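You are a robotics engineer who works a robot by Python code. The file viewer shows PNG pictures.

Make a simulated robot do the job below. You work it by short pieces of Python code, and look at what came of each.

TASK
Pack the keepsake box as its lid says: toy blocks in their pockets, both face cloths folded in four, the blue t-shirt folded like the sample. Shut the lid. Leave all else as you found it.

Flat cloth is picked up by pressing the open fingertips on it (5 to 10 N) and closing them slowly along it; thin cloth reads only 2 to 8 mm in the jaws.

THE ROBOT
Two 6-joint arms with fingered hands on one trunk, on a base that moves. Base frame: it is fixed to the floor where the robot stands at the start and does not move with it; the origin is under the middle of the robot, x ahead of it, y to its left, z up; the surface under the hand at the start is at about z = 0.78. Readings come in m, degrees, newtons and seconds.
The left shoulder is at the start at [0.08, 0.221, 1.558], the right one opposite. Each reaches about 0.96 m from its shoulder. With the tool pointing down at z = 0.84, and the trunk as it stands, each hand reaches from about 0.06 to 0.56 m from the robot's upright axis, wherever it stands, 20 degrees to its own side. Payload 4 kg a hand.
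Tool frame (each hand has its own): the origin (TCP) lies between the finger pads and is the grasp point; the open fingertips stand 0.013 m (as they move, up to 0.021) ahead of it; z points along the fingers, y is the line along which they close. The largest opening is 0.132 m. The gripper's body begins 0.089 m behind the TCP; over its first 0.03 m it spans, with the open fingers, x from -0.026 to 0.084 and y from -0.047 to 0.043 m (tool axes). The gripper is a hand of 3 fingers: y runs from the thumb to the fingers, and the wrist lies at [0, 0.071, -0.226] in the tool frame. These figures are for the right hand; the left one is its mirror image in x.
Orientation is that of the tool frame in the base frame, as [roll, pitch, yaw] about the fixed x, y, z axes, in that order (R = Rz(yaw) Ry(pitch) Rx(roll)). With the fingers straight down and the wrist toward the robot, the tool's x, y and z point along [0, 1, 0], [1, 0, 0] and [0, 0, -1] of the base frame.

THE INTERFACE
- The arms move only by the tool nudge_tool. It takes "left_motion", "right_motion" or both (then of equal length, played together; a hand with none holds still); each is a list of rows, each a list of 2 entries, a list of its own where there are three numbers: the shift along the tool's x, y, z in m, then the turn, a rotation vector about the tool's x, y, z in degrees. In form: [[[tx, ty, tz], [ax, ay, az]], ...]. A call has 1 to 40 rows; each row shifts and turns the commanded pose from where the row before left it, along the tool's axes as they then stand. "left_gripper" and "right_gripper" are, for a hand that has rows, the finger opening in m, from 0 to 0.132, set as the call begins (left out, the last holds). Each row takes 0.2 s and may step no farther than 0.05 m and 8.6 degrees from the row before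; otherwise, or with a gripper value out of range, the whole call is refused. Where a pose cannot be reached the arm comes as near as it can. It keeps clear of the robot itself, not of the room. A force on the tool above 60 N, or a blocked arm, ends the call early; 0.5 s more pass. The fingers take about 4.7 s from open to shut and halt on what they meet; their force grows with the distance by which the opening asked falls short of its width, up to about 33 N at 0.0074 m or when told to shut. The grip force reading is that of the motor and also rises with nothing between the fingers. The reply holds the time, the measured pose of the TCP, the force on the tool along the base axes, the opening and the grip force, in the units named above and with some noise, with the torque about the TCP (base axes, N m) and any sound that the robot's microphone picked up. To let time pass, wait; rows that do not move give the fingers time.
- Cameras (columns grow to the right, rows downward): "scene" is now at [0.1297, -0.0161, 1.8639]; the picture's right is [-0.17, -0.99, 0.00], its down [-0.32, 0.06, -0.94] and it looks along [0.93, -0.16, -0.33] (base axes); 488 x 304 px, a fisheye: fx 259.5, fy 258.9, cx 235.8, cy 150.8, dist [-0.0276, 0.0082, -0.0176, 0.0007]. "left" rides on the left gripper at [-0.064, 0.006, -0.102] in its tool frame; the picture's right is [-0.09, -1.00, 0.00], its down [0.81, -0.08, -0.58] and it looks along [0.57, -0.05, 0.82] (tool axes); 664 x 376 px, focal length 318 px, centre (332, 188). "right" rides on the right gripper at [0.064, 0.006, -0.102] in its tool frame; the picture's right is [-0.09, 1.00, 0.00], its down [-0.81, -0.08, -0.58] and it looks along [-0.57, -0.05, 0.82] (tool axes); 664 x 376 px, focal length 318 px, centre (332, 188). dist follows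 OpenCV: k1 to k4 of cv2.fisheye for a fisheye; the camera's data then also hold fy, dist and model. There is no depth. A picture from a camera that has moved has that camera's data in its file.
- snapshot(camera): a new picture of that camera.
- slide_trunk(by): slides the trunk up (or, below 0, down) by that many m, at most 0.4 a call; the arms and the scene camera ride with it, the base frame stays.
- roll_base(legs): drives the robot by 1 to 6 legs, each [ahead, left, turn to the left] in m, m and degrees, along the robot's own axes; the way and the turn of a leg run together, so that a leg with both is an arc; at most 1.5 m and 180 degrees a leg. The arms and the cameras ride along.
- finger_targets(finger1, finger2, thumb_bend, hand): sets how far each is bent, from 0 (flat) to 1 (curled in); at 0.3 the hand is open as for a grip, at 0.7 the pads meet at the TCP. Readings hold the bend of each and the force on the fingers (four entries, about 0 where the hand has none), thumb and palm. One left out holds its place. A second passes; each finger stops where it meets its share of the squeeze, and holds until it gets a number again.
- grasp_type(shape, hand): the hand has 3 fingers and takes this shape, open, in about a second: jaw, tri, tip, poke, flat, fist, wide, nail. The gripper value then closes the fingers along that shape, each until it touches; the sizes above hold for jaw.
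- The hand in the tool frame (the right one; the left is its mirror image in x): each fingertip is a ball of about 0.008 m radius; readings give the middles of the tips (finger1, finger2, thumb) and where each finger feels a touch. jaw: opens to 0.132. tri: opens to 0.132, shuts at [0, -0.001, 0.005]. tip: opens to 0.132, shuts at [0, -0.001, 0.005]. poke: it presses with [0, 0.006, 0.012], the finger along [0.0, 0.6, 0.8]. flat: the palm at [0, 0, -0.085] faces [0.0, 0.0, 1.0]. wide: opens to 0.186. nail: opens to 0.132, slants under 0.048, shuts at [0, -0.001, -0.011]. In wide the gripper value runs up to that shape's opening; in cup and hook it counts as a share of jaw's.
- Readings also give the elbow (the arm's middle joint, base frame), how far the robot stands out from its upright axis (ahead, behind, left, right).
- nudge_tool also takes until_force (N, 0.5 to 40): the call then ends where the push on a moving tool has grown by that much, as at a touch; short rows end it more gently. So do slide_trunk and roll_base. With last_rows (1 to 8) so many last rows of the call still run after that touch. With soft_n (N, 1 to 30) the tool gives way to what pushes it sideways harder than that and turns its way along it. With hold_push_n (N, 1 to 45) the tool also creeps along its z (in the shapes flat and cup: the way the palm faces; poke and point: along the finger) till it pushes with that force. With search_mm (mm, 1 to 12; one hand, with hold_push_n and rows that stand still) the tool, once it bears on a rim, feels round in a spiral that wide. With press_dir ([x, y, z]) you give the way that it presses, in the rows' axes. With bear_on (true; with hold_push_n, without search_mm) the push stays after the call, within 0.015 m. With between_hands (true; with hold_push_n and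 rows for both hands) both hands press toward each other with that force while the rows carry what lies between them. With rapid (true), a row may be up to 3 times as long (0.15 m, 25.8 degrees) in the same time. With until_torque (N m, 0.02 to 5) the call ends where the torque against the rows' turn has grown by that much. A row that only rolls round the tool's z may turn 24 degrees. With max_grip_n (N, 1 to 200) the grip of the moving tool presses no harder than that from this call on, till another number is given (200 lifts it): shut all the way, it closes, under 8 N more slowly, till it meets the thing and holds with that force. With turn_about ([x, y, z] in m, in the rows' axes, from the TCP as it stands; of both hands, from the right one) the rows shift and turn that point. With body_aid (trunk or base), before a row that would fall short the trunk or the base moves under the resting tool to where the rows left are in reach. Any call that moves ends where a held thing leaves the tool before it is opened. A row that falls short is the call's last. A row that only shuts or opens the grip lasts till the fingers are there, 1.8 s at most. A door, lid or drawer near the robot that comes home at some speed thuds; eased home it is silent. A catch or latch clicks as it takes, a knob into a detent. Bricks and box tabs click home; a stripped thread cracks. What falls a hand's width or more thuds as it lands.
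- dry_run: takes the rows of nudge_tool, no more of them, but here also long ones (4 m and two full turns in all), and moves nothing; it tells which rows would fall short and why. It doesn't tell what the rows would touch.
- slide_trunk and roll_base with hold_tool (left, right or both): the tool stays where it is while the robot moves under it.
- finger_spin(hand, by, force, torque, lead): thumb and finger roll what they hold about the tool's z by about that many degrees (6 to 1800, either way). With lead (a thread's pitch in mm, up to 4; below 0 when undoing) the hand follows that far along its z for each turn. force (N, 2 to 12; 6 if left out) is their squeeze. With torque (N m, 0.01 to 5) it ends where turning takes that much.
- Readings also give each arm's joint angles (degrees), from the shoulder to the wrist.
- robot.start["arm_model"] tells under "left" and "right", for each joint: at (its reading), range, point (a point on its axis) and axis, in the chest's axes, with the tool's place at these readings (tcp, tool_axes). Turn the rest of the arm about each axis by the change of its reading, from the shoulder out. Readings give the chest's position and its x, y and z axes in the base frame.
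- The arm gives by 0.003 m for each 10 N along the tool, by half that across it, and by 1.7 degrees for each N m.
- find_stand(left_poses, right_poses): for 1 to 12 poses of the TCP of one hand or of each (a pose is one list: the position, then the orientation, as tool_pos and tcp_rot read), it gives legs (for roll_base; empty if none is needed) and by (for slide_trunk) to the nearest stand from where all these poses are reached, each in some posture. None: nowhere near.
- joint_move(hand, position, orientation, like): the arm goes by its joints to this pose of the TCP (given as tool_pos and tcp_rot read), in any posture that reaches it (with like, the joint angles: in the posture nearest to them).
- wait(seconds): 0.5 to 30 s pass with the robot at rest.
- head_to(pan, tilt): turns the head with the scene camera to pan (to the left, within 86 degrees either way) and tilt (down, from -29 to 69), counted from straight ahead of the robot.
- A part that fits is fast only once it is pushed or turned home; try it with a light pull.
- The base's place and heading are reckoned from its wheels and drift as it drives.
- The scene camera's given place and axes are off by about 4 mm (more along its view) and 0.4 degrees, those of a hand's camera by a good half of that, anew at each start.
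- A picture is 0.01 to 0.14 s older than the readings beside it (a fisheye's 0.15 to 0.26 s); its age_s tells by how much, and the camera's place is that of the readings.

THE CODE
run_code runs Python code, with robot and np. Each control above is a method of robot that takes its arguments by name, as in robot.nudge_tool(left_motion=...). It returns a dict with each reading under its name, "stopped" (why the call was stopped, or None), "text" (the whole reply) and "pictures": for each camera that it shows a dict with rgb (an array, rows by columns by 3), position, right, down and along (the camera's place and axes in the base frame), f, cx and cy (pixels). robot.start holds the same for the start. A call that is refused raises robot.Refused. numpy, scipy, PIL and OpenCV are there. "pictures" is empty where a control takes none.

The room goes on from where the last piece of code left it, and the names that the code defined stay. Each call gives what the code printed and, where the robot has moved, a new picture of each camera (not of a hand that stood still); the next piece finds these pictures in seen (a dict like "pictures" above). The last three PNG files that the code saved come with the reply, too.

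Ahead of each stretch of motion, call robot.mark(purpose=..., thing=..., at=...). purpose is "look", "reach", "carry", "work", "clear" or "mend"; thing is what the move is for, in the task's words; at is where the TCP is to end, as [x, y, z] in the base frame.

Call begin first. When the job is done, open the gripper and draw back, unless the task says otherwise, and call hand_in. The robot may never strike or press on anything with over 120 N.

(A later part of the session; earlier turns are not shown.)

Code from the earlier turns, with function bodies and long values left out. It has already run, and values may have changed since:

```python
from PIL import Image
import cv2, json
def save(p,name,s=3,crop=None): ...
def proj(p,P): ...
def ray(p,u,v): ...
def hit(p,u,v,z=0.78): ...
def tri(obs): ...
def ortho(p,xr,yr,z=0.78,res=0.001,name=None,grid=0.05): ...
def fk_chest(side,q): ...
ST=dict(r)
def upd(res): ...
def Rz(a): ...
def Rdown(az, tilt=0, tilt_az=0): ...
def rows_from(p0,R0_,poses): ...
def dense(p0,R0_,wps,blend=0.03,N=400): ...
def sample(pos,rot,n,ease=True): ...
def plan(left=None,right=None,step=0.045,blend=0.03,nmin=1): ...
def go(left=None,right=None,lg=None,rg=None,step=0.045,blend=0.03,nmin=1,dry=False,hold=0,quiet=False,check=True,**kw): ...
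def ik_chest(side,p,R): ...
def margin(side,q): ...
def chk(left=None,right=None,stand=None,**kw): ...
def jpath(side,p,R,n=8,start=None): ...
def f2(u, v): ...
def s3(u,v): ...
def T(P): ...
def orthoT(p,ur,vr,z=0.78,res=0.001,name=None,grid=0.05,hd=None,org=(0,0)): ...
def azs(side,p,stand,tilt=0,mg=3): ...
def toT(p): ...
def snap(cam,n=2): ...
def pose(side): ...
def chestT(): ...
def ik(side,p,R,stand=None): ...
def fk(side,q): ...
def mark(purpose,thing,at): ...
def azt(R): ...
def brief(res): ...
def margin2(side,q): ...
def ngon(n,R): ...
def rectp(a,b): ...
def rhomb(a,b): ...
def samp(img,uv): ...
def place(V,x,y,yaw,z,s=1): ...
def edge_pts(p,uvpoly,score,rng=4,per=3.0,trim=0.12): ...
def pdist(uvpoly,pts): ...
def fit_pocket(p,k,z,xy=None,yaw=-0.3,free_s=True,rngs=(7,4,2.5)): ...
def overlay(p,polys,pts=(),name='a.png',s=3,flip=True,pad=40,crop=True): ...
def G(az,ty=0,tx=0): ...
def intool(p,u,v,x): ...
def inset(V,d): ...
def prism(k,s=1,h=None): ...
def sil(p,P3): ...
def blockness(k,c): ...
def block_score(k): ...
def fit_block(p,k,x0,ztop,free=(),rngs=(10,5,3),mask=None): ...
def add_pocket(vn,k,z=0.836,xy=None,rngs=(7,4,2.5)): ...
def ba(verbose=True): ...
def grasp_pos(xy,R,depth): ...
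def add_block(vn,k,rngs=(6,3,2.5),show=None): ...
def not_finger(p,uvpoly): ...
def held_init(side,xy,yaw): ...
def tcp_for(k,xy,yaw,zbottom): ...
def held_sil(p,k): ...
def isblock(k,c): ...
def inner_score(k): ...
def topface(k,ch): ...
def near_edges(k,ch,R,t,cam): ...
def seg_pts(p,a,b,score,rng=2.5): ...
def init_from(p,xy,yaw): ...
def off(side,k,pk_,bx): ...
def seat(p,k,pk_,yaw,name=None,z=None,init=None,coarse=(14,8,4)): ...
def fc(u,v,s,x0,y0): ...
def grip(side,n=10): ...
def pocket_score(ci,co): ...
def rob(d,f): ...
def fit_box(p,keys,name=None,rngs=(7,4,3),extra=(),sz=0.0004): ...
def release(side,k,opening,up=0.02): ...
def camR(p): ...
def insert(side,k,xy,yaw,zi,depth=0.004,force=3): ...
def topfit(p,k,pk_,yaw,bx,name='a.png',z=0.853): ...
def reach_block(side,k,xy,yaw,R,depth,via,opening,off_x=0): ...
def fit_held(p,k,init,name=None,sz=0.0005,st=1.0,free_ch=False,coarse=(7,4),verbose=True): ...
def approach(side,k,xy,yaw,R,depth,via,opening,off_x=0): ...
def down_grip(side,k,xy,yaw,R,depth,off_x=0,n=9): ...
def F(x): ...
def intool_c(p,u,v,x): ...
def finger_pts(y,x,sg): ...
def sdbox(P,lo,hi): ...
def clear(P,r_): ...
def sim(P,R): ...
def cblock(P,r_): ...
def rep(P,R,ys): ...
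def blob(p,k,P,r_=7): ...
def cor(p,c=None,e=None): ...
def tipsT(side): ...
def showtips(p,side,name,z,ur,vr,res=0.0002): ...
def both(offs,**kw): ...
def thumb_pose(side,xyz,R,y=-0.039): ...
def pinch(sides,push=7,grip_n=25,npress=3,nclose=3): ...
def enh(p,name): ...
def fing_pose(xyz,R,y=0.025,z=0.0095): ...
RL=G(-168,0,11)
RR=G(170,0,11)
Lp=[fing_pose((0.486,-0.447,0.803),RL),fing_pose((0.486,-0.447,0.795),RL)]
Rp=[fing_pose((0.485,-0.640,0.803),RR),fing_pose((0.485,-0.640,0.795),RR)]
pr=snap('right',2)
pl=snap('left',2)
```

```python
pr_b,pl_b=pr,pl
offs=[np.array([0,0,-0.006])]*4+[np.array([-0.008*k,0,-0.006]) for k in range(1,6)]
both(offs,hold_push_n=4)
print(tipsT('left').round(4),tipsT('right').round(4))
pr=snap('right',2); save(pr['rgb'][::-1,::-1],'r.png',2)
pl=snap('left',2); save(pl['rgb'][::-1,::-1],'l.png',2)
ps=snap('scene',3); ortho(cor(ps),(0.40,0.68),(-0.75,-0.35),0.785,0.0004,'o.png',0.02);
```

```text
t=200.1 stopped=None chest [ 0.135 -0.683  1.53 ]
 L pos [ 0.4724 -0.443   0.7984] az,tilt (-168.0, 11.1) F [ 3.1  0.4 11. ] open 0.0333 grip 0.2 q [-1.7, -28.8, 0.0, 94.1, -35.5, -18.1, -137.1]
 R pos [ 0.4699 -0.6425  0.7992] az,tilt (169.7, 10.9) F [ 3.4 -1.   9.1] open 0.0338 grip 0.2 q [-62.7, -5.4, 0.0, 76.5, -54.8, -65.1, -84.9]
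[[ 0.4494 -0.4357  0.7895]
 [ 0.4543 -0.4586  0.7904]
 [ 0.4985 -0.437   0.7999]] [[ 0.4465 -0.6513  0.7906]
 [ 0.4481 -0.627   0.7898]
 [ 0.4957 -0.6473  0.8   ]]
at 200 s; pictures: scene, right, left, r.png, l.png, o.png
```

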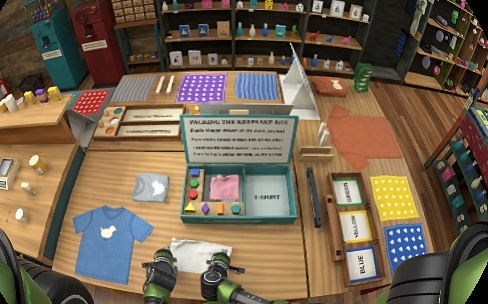

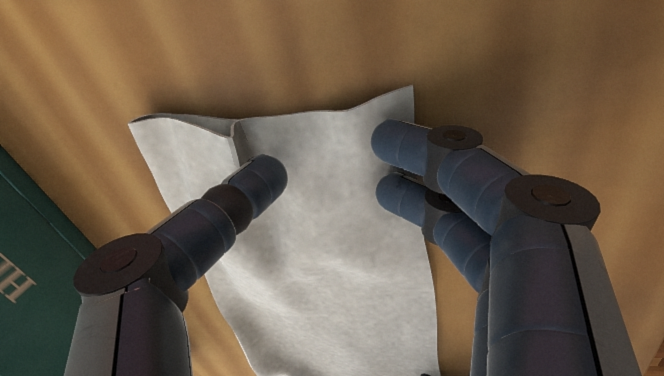

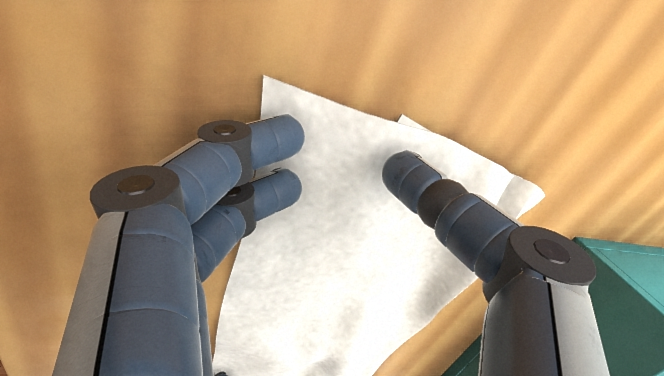

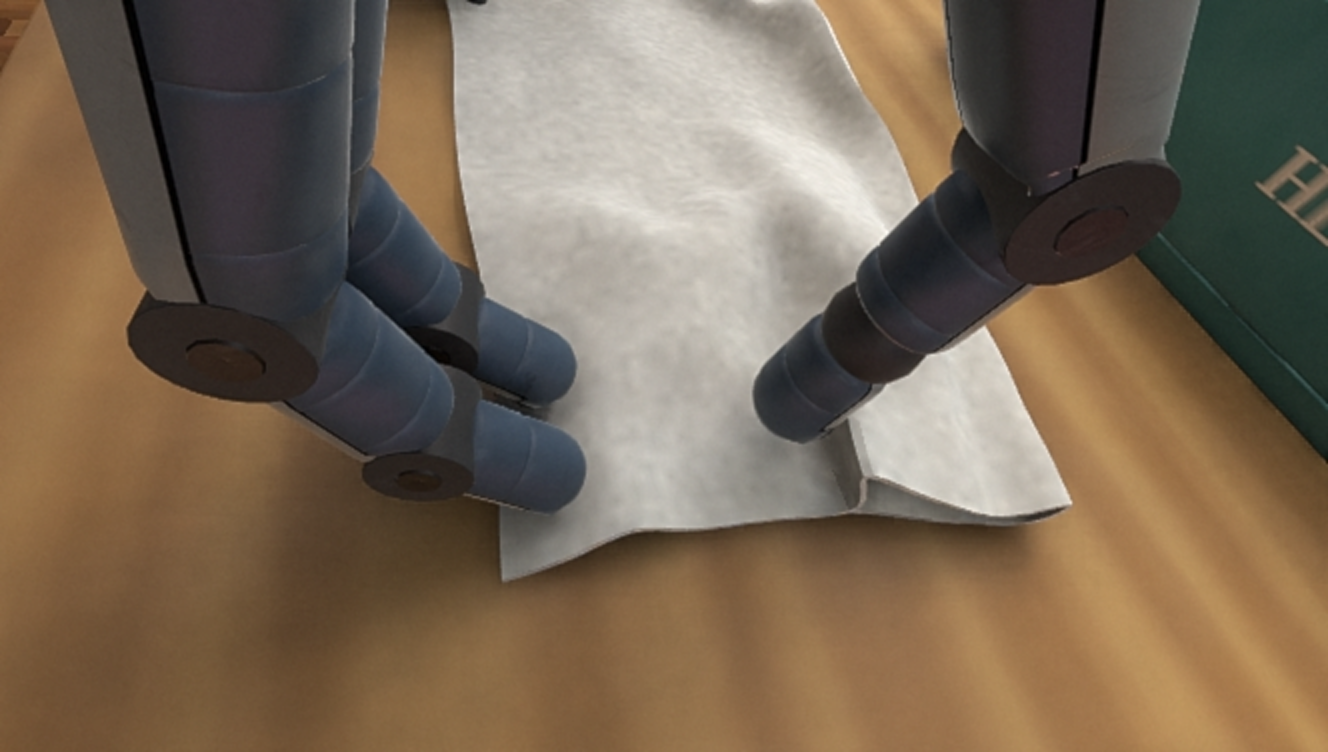

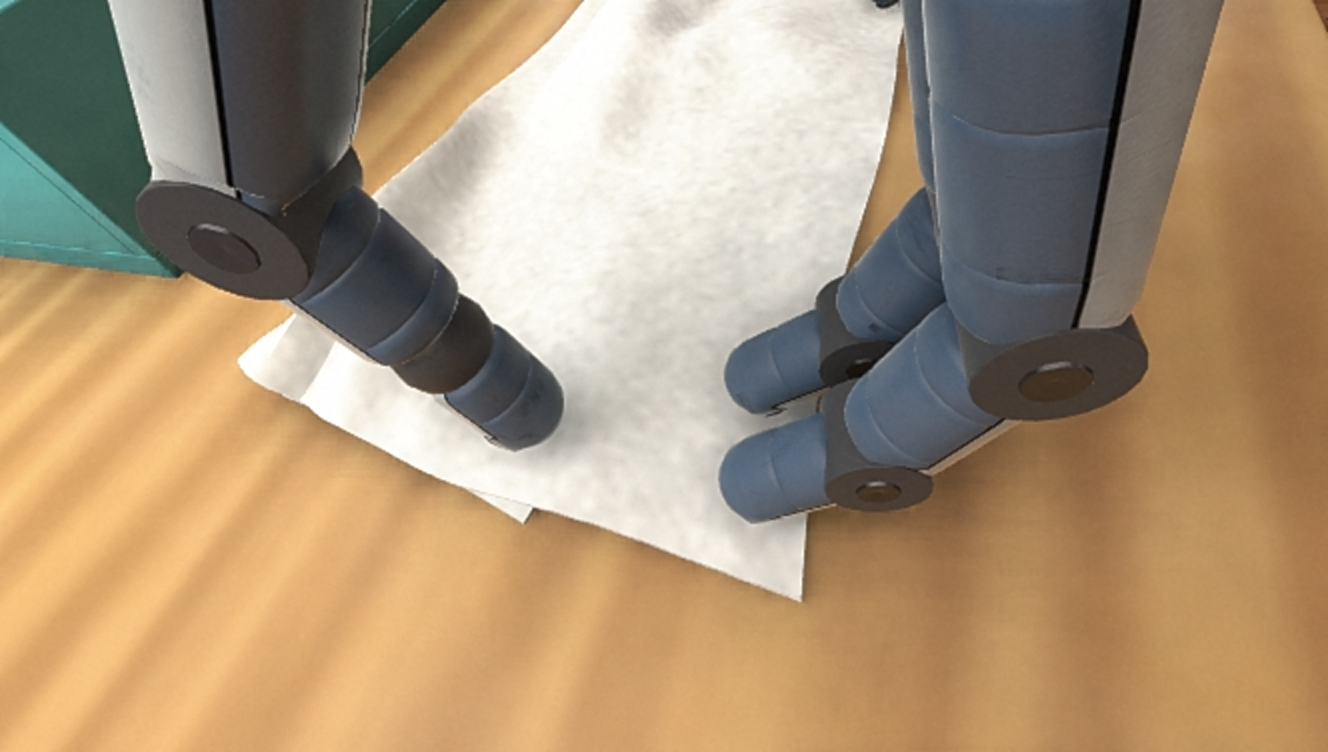

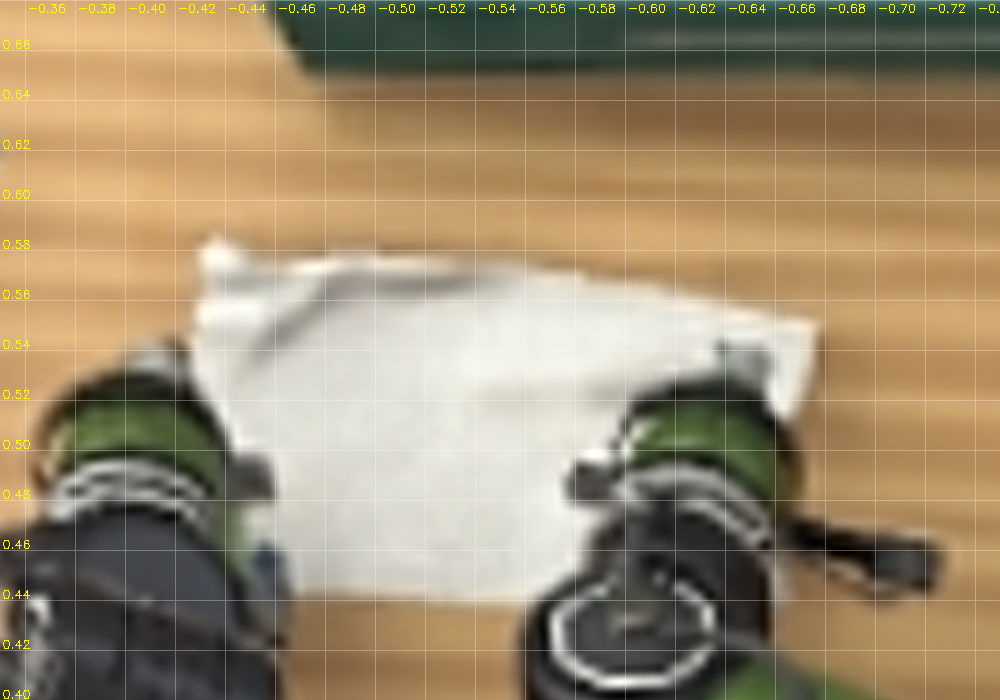

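```python
pr=snap('right',6); pl=snap('left',6)
save(pr['rgb'][::-1,::-1],'r.png',7,(240,220,450,305))
save(pl['rgb'][::-1,::-1],'l.png',5,(110,150,420,310))
for n,(u,v) in dict(lowL=(527,523),lowL2=(470,490),topL=(802,600),foldL=(238,365)).items(): print(n,hit(cor(pl),*f2(u,v),0.784).round(4))
for n,(u,v) in dict(topR=(502,582),kink=(635,532),step=(860,512),foldR=(1071,506)).items(): print(n,hit(cor(pr),*f2(u,v),0.784).round(4))
ortho(cor(pl),(0.41,0.62),(-0.69,-0.39),0.784,0.0003,'o.png',0.02);
```

```text
lowL [ 0.4932 -0.4185  0.784 ]
lowL2 [ 0.509  -0.4225  0.784 ]
topL [ 0.4378 -0.4168  0.784 ]
foldL [ 0.5953 -0.442   0.784 ]
topR [ 0.4375 -0.6666  0.784 ]
kink [ 0.4622 -0.6623  0.784 ]
step [ 0.509 -0.667  0.784]
foldR [ 0.5601 -0.675   0.784 ]
at 200 s; pictures: r.png, l.png, o.png
```

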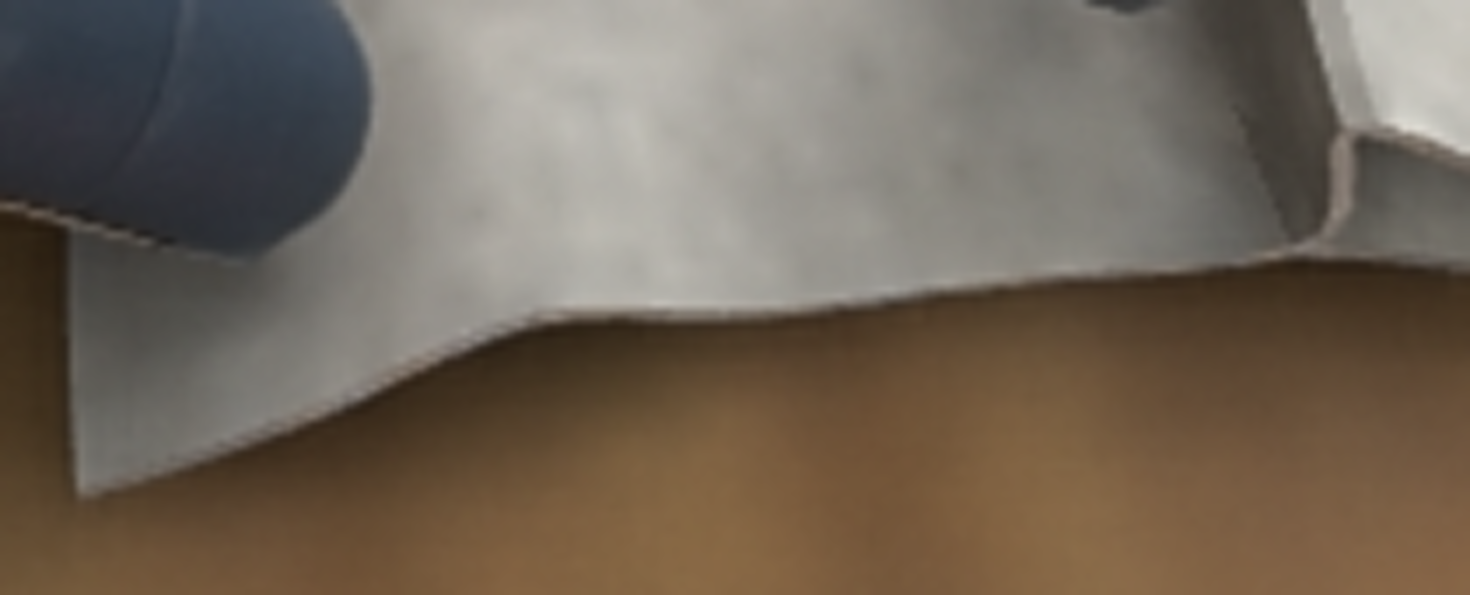

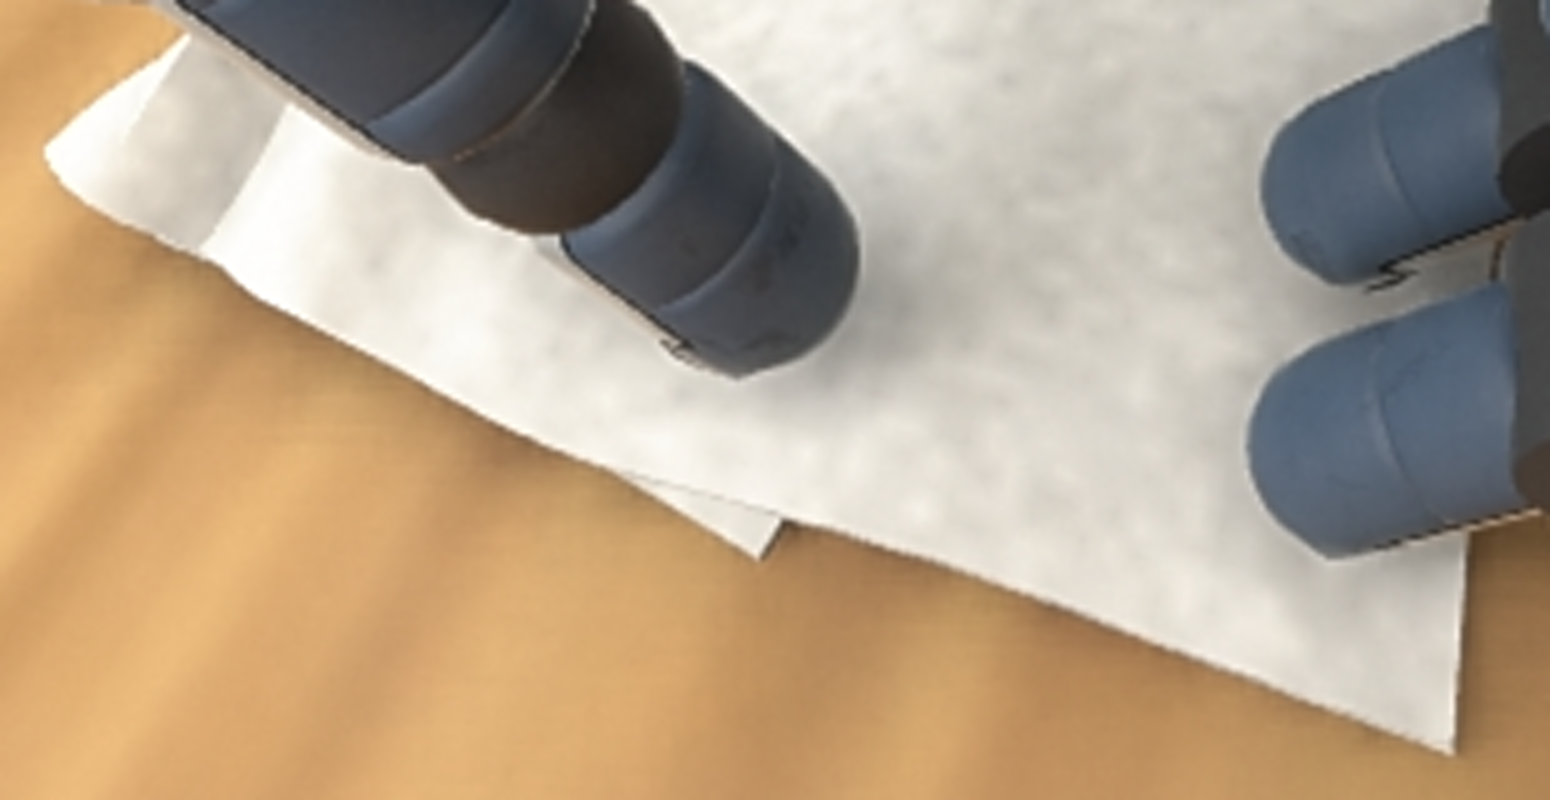

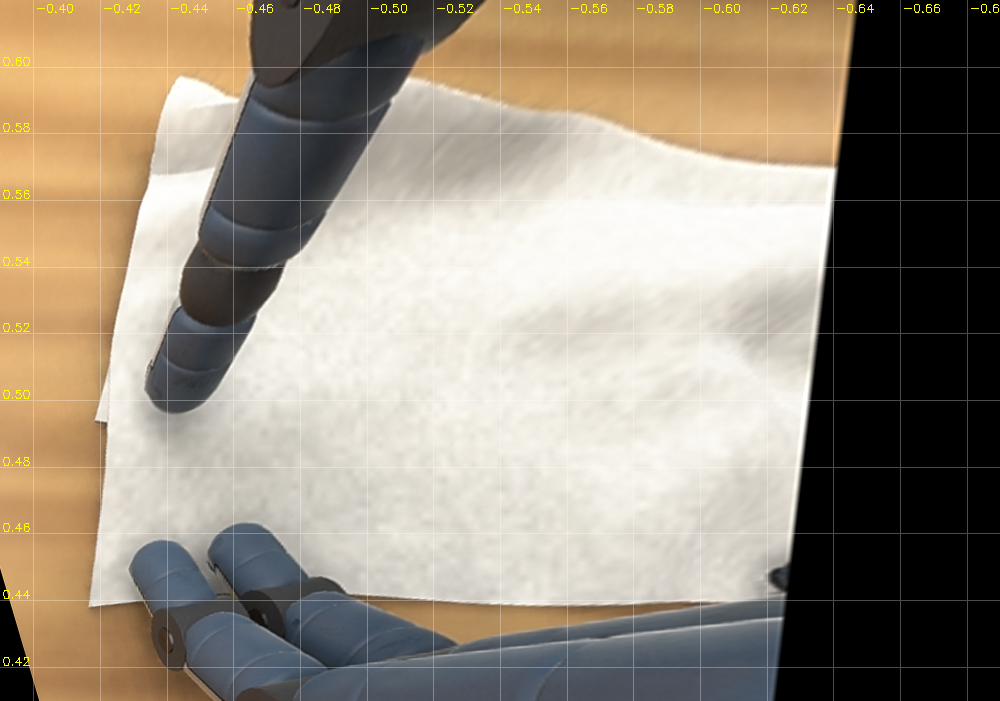

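```python
PL,_=pose('left'); PR,_=pose('right')
Lp=[(np.array([0.465,PL[1],0.7965]),G(-168))]; Rp=[(np.array([0.461,PR[1],0.7965]),G(170))]
mark('mend','white face cloth',Rp[-1][0])
go(Lp,Rp,nmin=4)
pinch(['left','right'],push=7,npress=2)
pr=snap('right',2); save(pr['rgb'][::-1,::-1],'r.png',2)
pl=snap('left',2); save(pl['rgb'][::-1,::-1],'l.png',2)
```

```text
t=201.6 stopped=None chest [ 0.135 -0.682  1.53 ]
 L pos [ 0.4629 -0.4428  0.7942] az,tilt (-167.7, 0.1) F [0.3 0.1 1.3] open 0.0300 grip 7.1 q [1.2, -25.5, 0.0, 95.0, -13.5, -30.8, -159.9]
 R pos [ 0.4615 -0.643   0.7963] az,tilt (170.1, 0.2) F [ 3.4 -0.1  9.8] open 0.0348 grip 0.1 q [-57.1, -4.7, 0.0, 78.6, -41.8, -63.2, -96.9]
t=202.4 stopped=None chest [ 0.135 -0.683  1.53 ]
 L pos [ 0.4626 -0.4426  0.7944] az,tilt (-167.8, 0.1) F [-0.2  0.2  8.7] open 0.0251 grip 1.0 q [1.2, -25.7, 0.0, 95.0, -13.7, -30.4, -159.7]
 R pos [ 0.4605 -0.6428  0.7964] az,tilt (170.1, 0.2) F [2.5 0.3 7. ] open 0.0344 grip 0.0 q [-57.2, -4.7, 0.0, 78.5, -41.8, -63.3, -96.8]
t=205.0 stopped=None chest [ 0.134 -0.682  1.53 ]
 L pos [ 0.4613 -0.4427  0.7924] az,tilt (-167.7, 0.1) F [-1.7 -1.1  8.2] open 0.0112 grip 25.0 q [1.1, -25.5, 0.0, 94.6, -13.8, -30.5, -159.5]
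 R pos [ 0.46   -0.6416  0.7967] az,tilt (170.1, 0.2) F [1.  2.9 5.6] open 0.0000 grip 25.3 q [-57.4, -4.8, 0.0, 78.7, -41.9, -63.3, -96.5]
left [[-0.0116, 0.0088, 0.0035], [0.0119, 0.0077, 0.0023], [0.0004, -0.0041, -0.0006]] [0.7, 0.71, 0.81]
right [[0.012, 0.0064, 0.0053], [-0.0122, 0.0077, 0.0063], [0.0, -0.0072, 0.004]] [0.7, 0.7, 0.7]
at 205 s; pictures: scene, right, left, r.png, l.png
```

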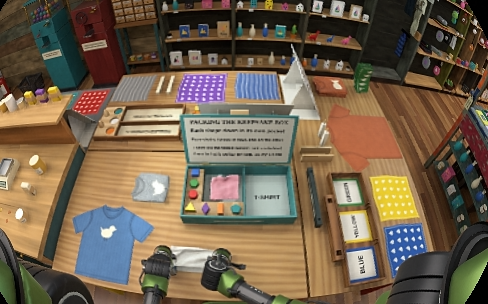

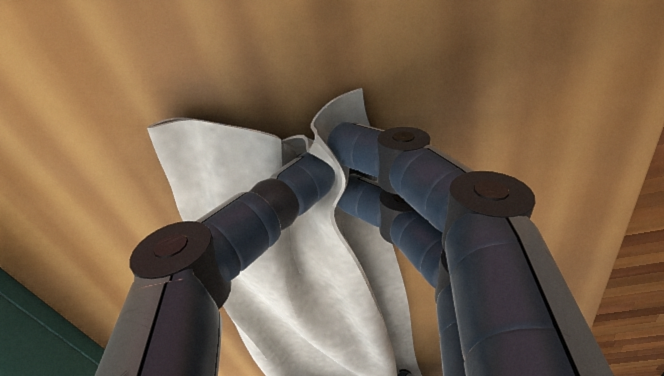

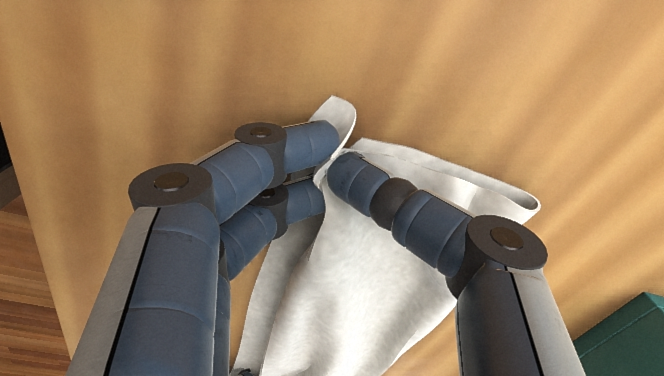

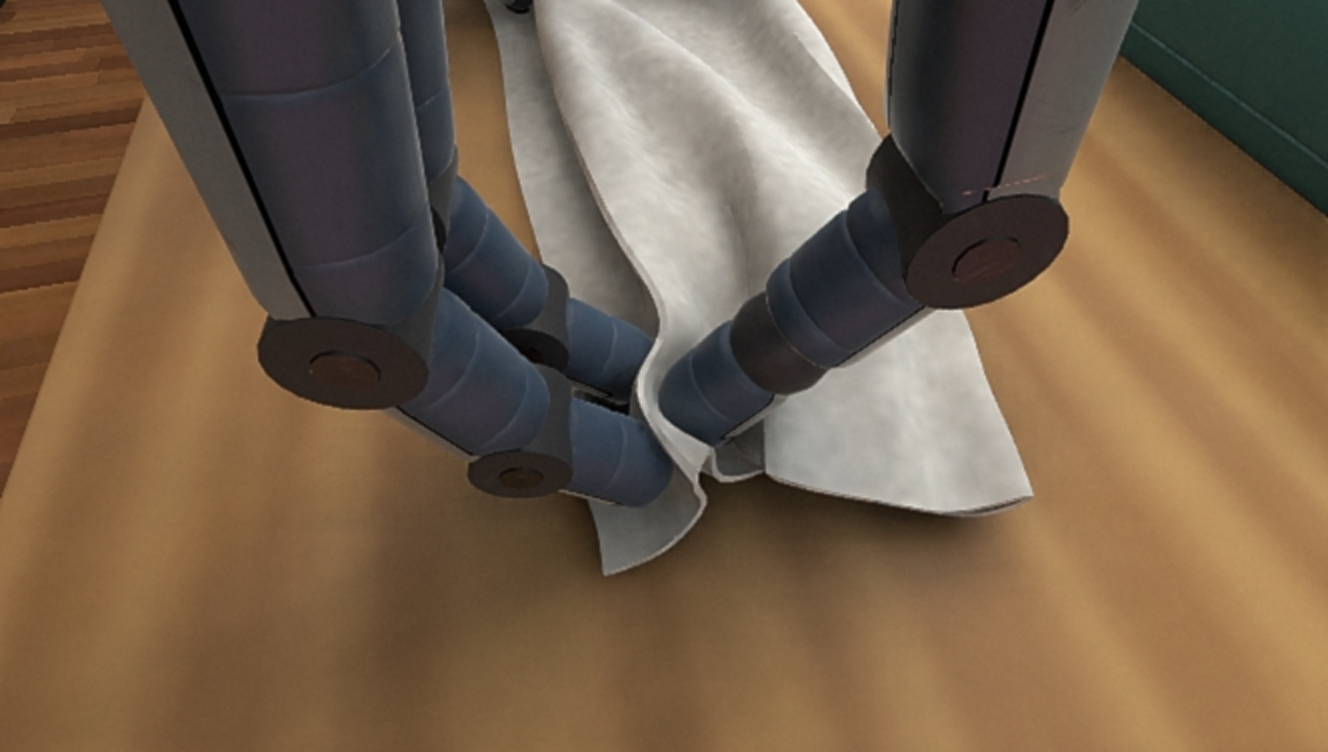

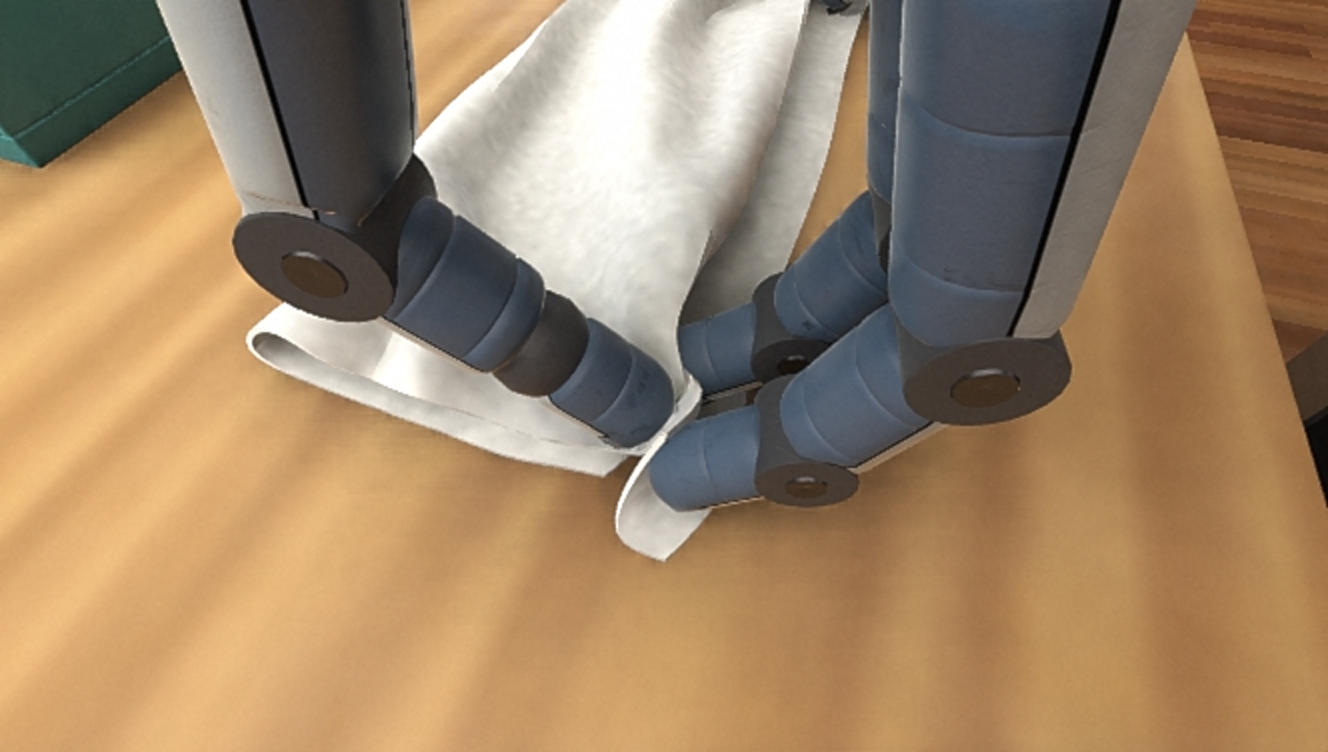

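```python
PL,RL=pose('left'); PR,RR=pose('right')
mark('mend','white face cloth',PR+[0.05,0,0.085])
go([(PL+[0.008,-0.002,0.04],RL),(PL+[0.05,-0.003,0.088],RL)],[(PR+[0.008,0.002,0.037],RR),(PR+[0.05,0.003,0.084],RR)],step=0.014)
print(ST['left_bend'],ST['left_fingertips'])
pr=snap('right',2); save(pr['rgb'][::-1,::-1],'r.png',2)
pl=snap('left',2); save(pl['rgb'][::-1,::-1],'l.png',2)
ps=snap('scene',3); ortho(cor(ps),(0.40,0.68),(-0.75,-0.35),0.785,0.0004,'o.png',0.02);
```

```text
t=207.4 stopped=None chest [ 0.136 -0.682  1.53 ]
 L pos [ 0.5122 -0.4452  0.8775] az,tilt (-167.7, 0.2) F [ 0.  -0.2 -0.5] open 0.0086 grip 24.7 q [0.2, -22.7, 0.0, 107.9, -10.4, -46.5, -163.5]
 R pos [ 0.5102 -0.6406  0.8767] az,tilt (170.1, 0.4) F [ 0.4  0.1 -0.7] open 0.0000 grip 24.9 q [-50.8, -3.5, 0.0, 91.3, -37.0, -70.1, -111.8]
[0.71, 0.71, 0.8] [[-0.0121, 0.0072, 0.0024], [0.0126, 0.0076, 0.0029], [0.0004, -0.0041, -0.0006]]
at 207 s; pictures: scene, right, left, r.png, l.png, o.png
```

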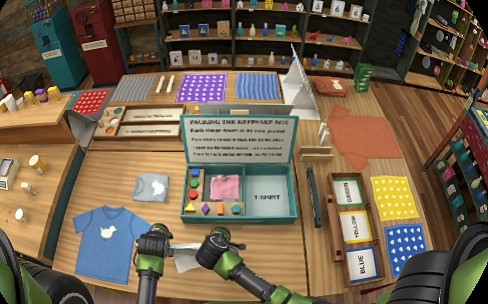

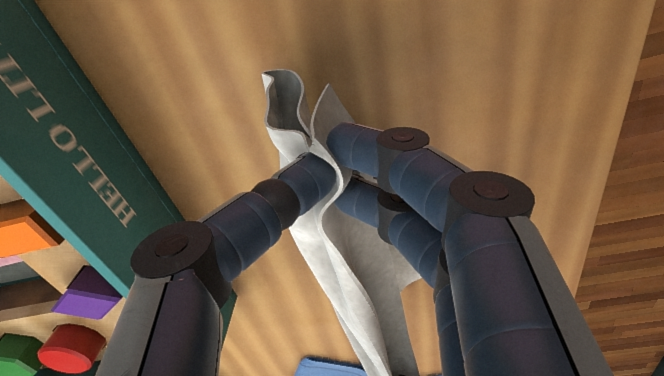

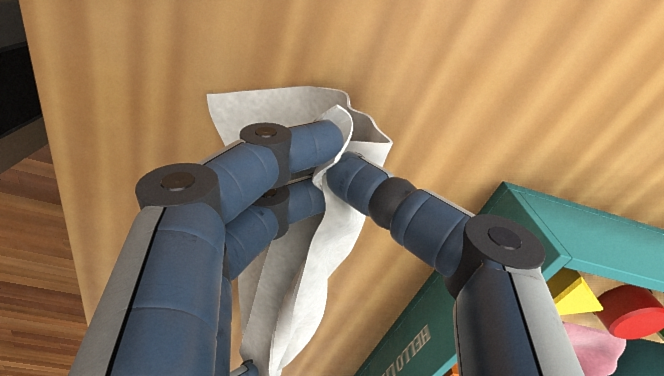

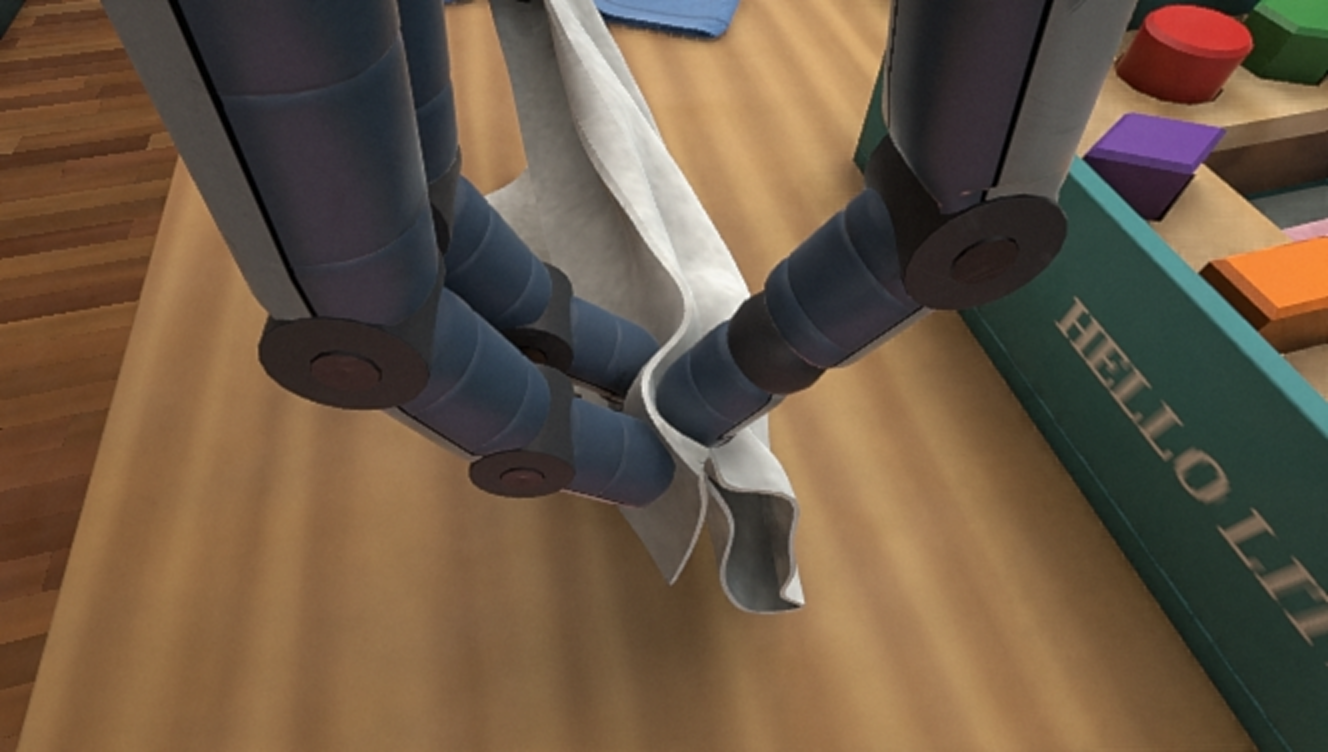

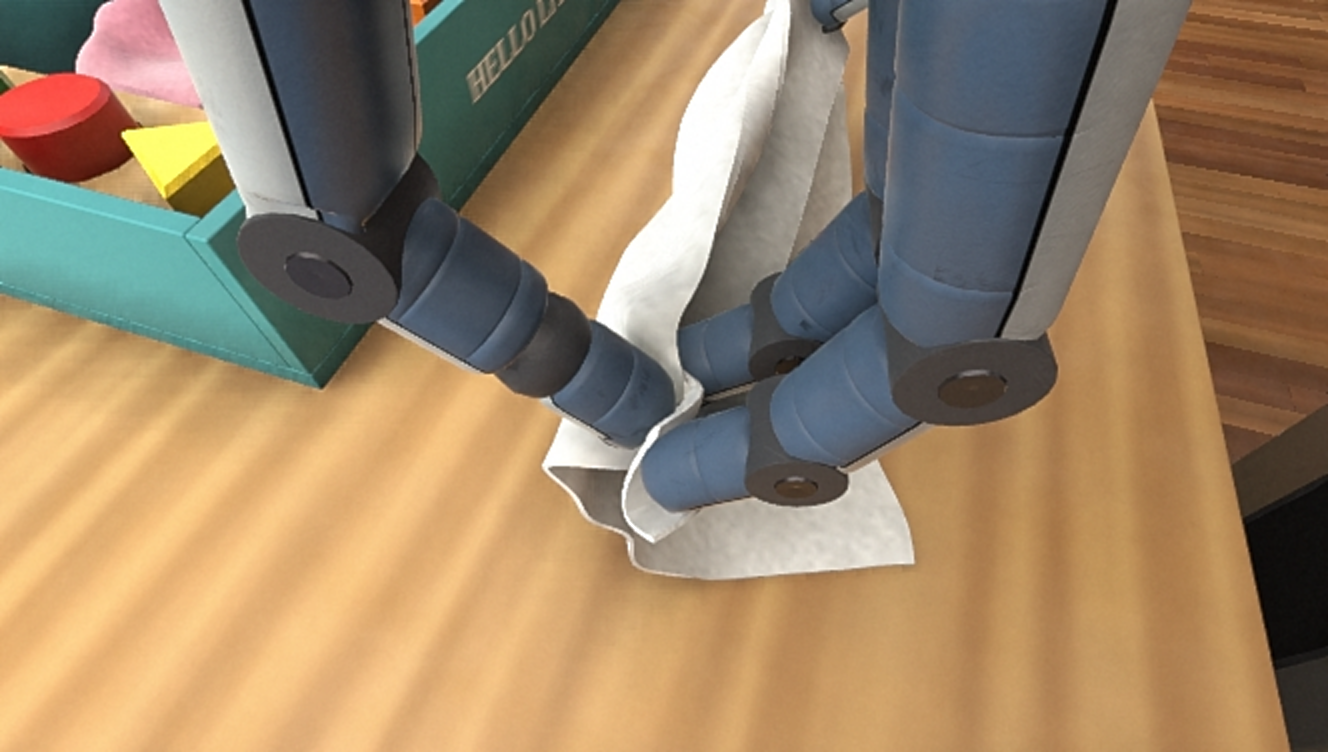

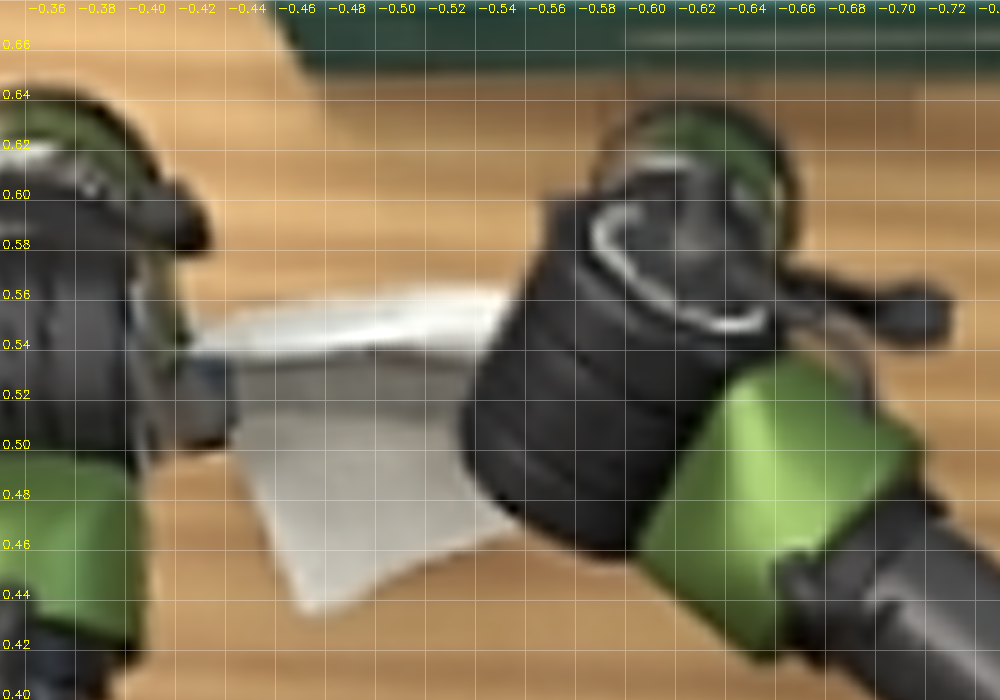

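```python
print(hit(cor(pl),*f2(914,564),0.784))
PL,RL=pose('left'); PR,RR=pose('right')
d=np.array([0.065,-0.045,0.012])
mark('mend','white face cloth',PR+d)
go([(PL+d,RL)],[(PR+d,RR)],step=0.014)
pr=snap('right',2); save(pr['rgb'][::-1,::-1],'r.png',2)
pl=snap('left',2); save(pl['rgb'][::-1,::-1],'l.png',2)
ps=snap('scene',3); ortho(cor(ps),(0.40,0.68),(-0.78,-0.38),0.785,0.0004,'o.png',0.02);
```

```text
[ 0.43373232 -0.46983546  0.784     ]
t=209.2 stopped=None chest [ 0.137 -0.682  1.53 ]
 L pos [ 0.5775 -0.4909  0.8894] az,tilt (-167.7, 0.2) F [-0.4 -0.4 -0.2] open 0.0086 grip 25.1 q [-8.7, -12.7, 0.0, 102.3, -16.6, -52.7, -153.4]
 R pos [ 0.5751 -0.6852  0.8886] az,tilt (170.1, 0.4) F [ 1.1 -0.9  0. ] open 0.0000 grip 24.8 q [-38.6, -1.6, 0.0, 91.3, -32.6, -64.6, -123.8]
at 209 s; pictures: scene, right, left, r.png, l.png, o.png
```

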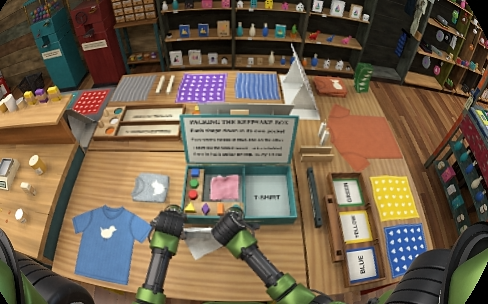

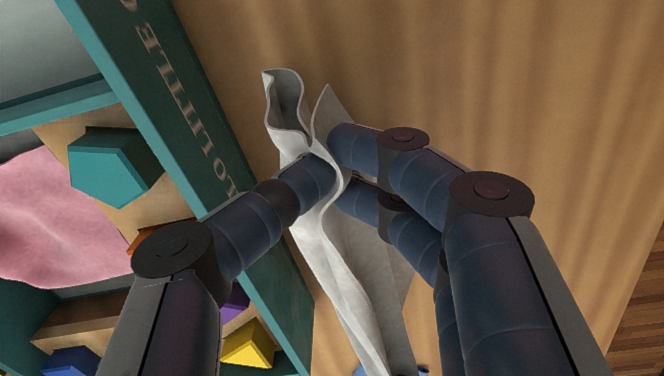

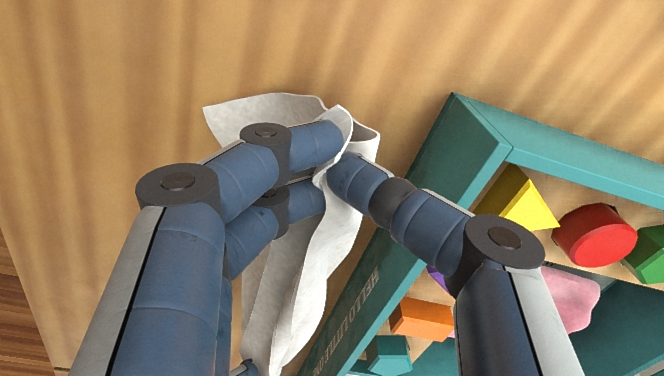

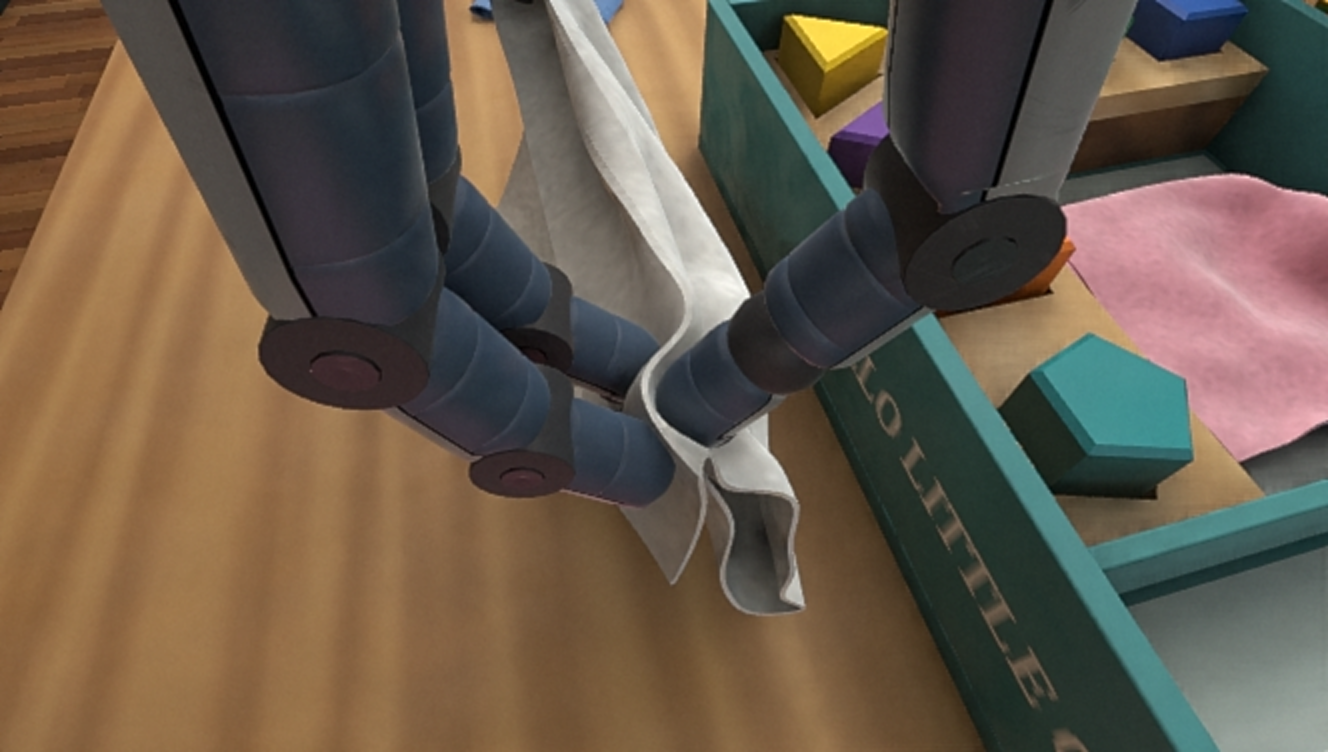

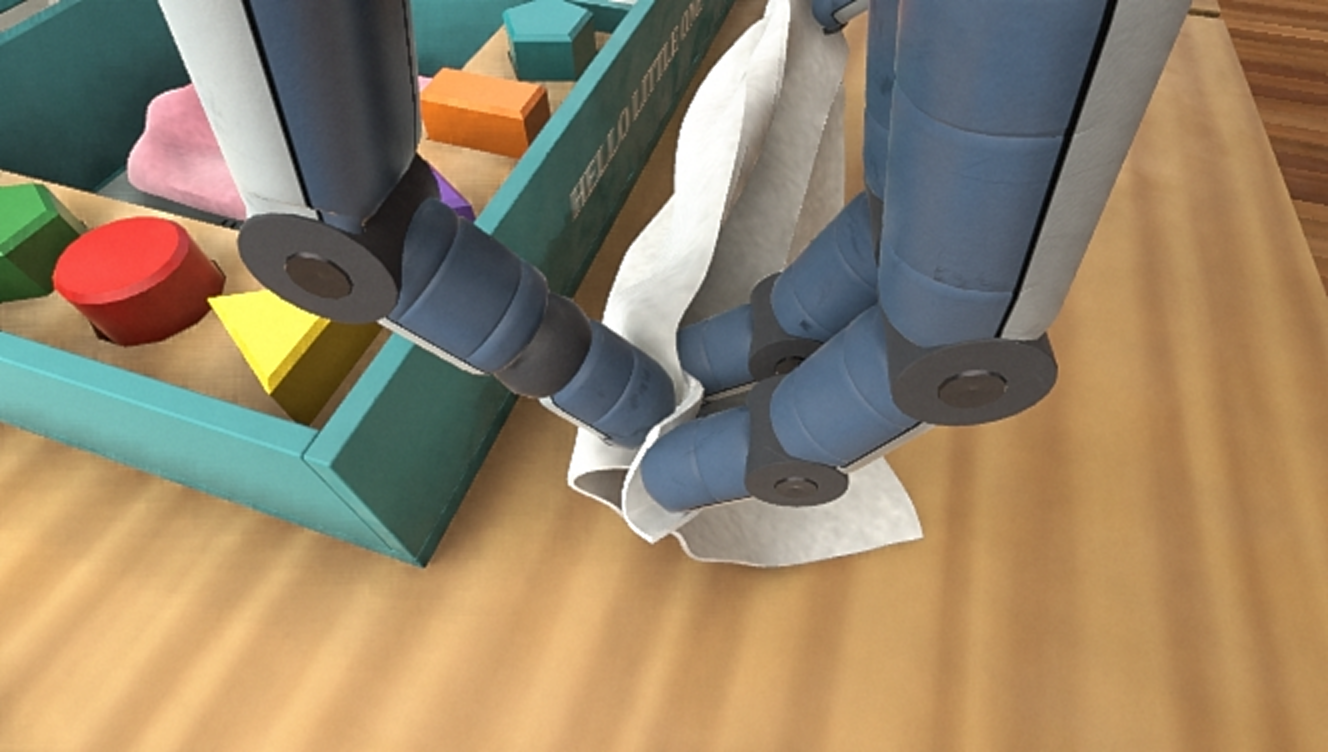

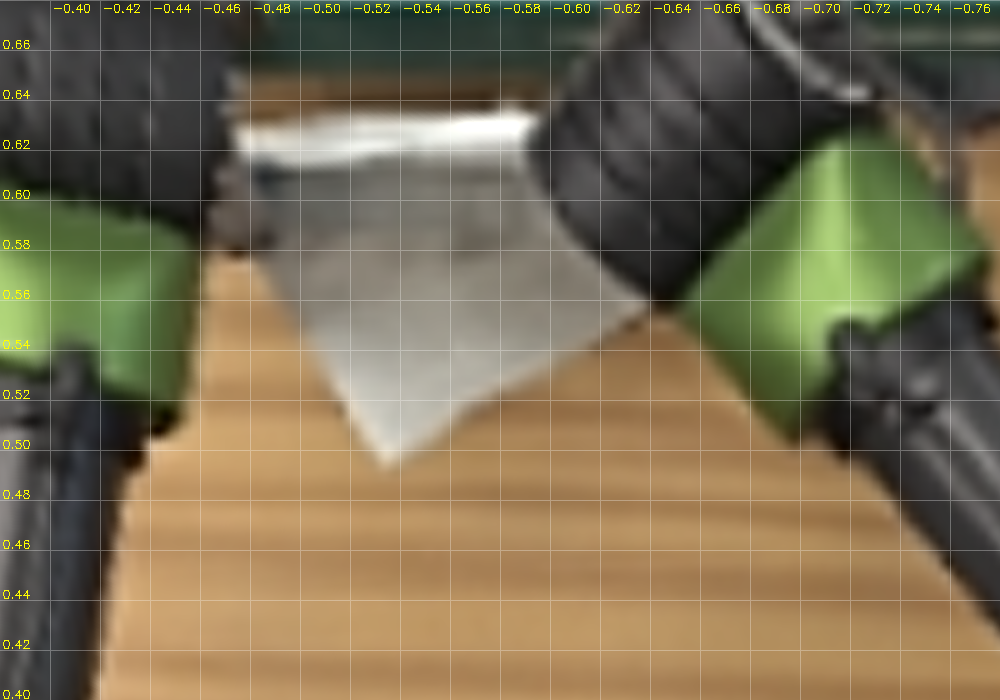

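```python
print(hit(cor(pl),*f2(923,538),0.784))
PL,RL=pose('left'); PR,RR=pose('right')
d1=np.array([0.004,-0.012,-0.022]); d2=np.array([-0.035,-0.045,-0.055])
mark('mend','white face cloth',PR+d2)
go([(PL+d1,RL),(PL+d2,RL)],[(PR+d1,RR),(PR+d2,RR)],step=0.012,blend=0.015)
pr=snap('right',2); save(pr['rgb'][::-1,::-1],'r.png',2)
pl=snap('left',2); save(pl['rgb'][::-1,::-1],'l.png',2)
ps=snap('scene',3); ortho(cor(ps),(0.40,0.68),(-0.82,-0.42),0.785,0.0004,'o.png',0.02);
```

```text
[ 0.493642   -0.53078352  0.784     ]
t=211.5 stopped=None chest [ 0.136 -0.682  1.53 ]
 L pos [ 0.5427 -0.5355  0.8344] az,tilt (-167.7, 0.1) F [ 0.3 -0.  -0.4] open 0.0086 grip 24.6 q [-19.1, -14.4, 0.0, 94.4, -26.8, -47.6, -136.2]
 R pos [ 0.5411 -0.7307  0.8336] az,tilt (170.1, 0.4) F [ 0.3 -0.1 -0.5] open 0.0000 grip 25.0 q [-36.0, -8.2, 0.0, 88.6, -34.6, -55.5, -120.4]
at 211 s; pictures: scene, right, left, r.png, l.png, o.png
```

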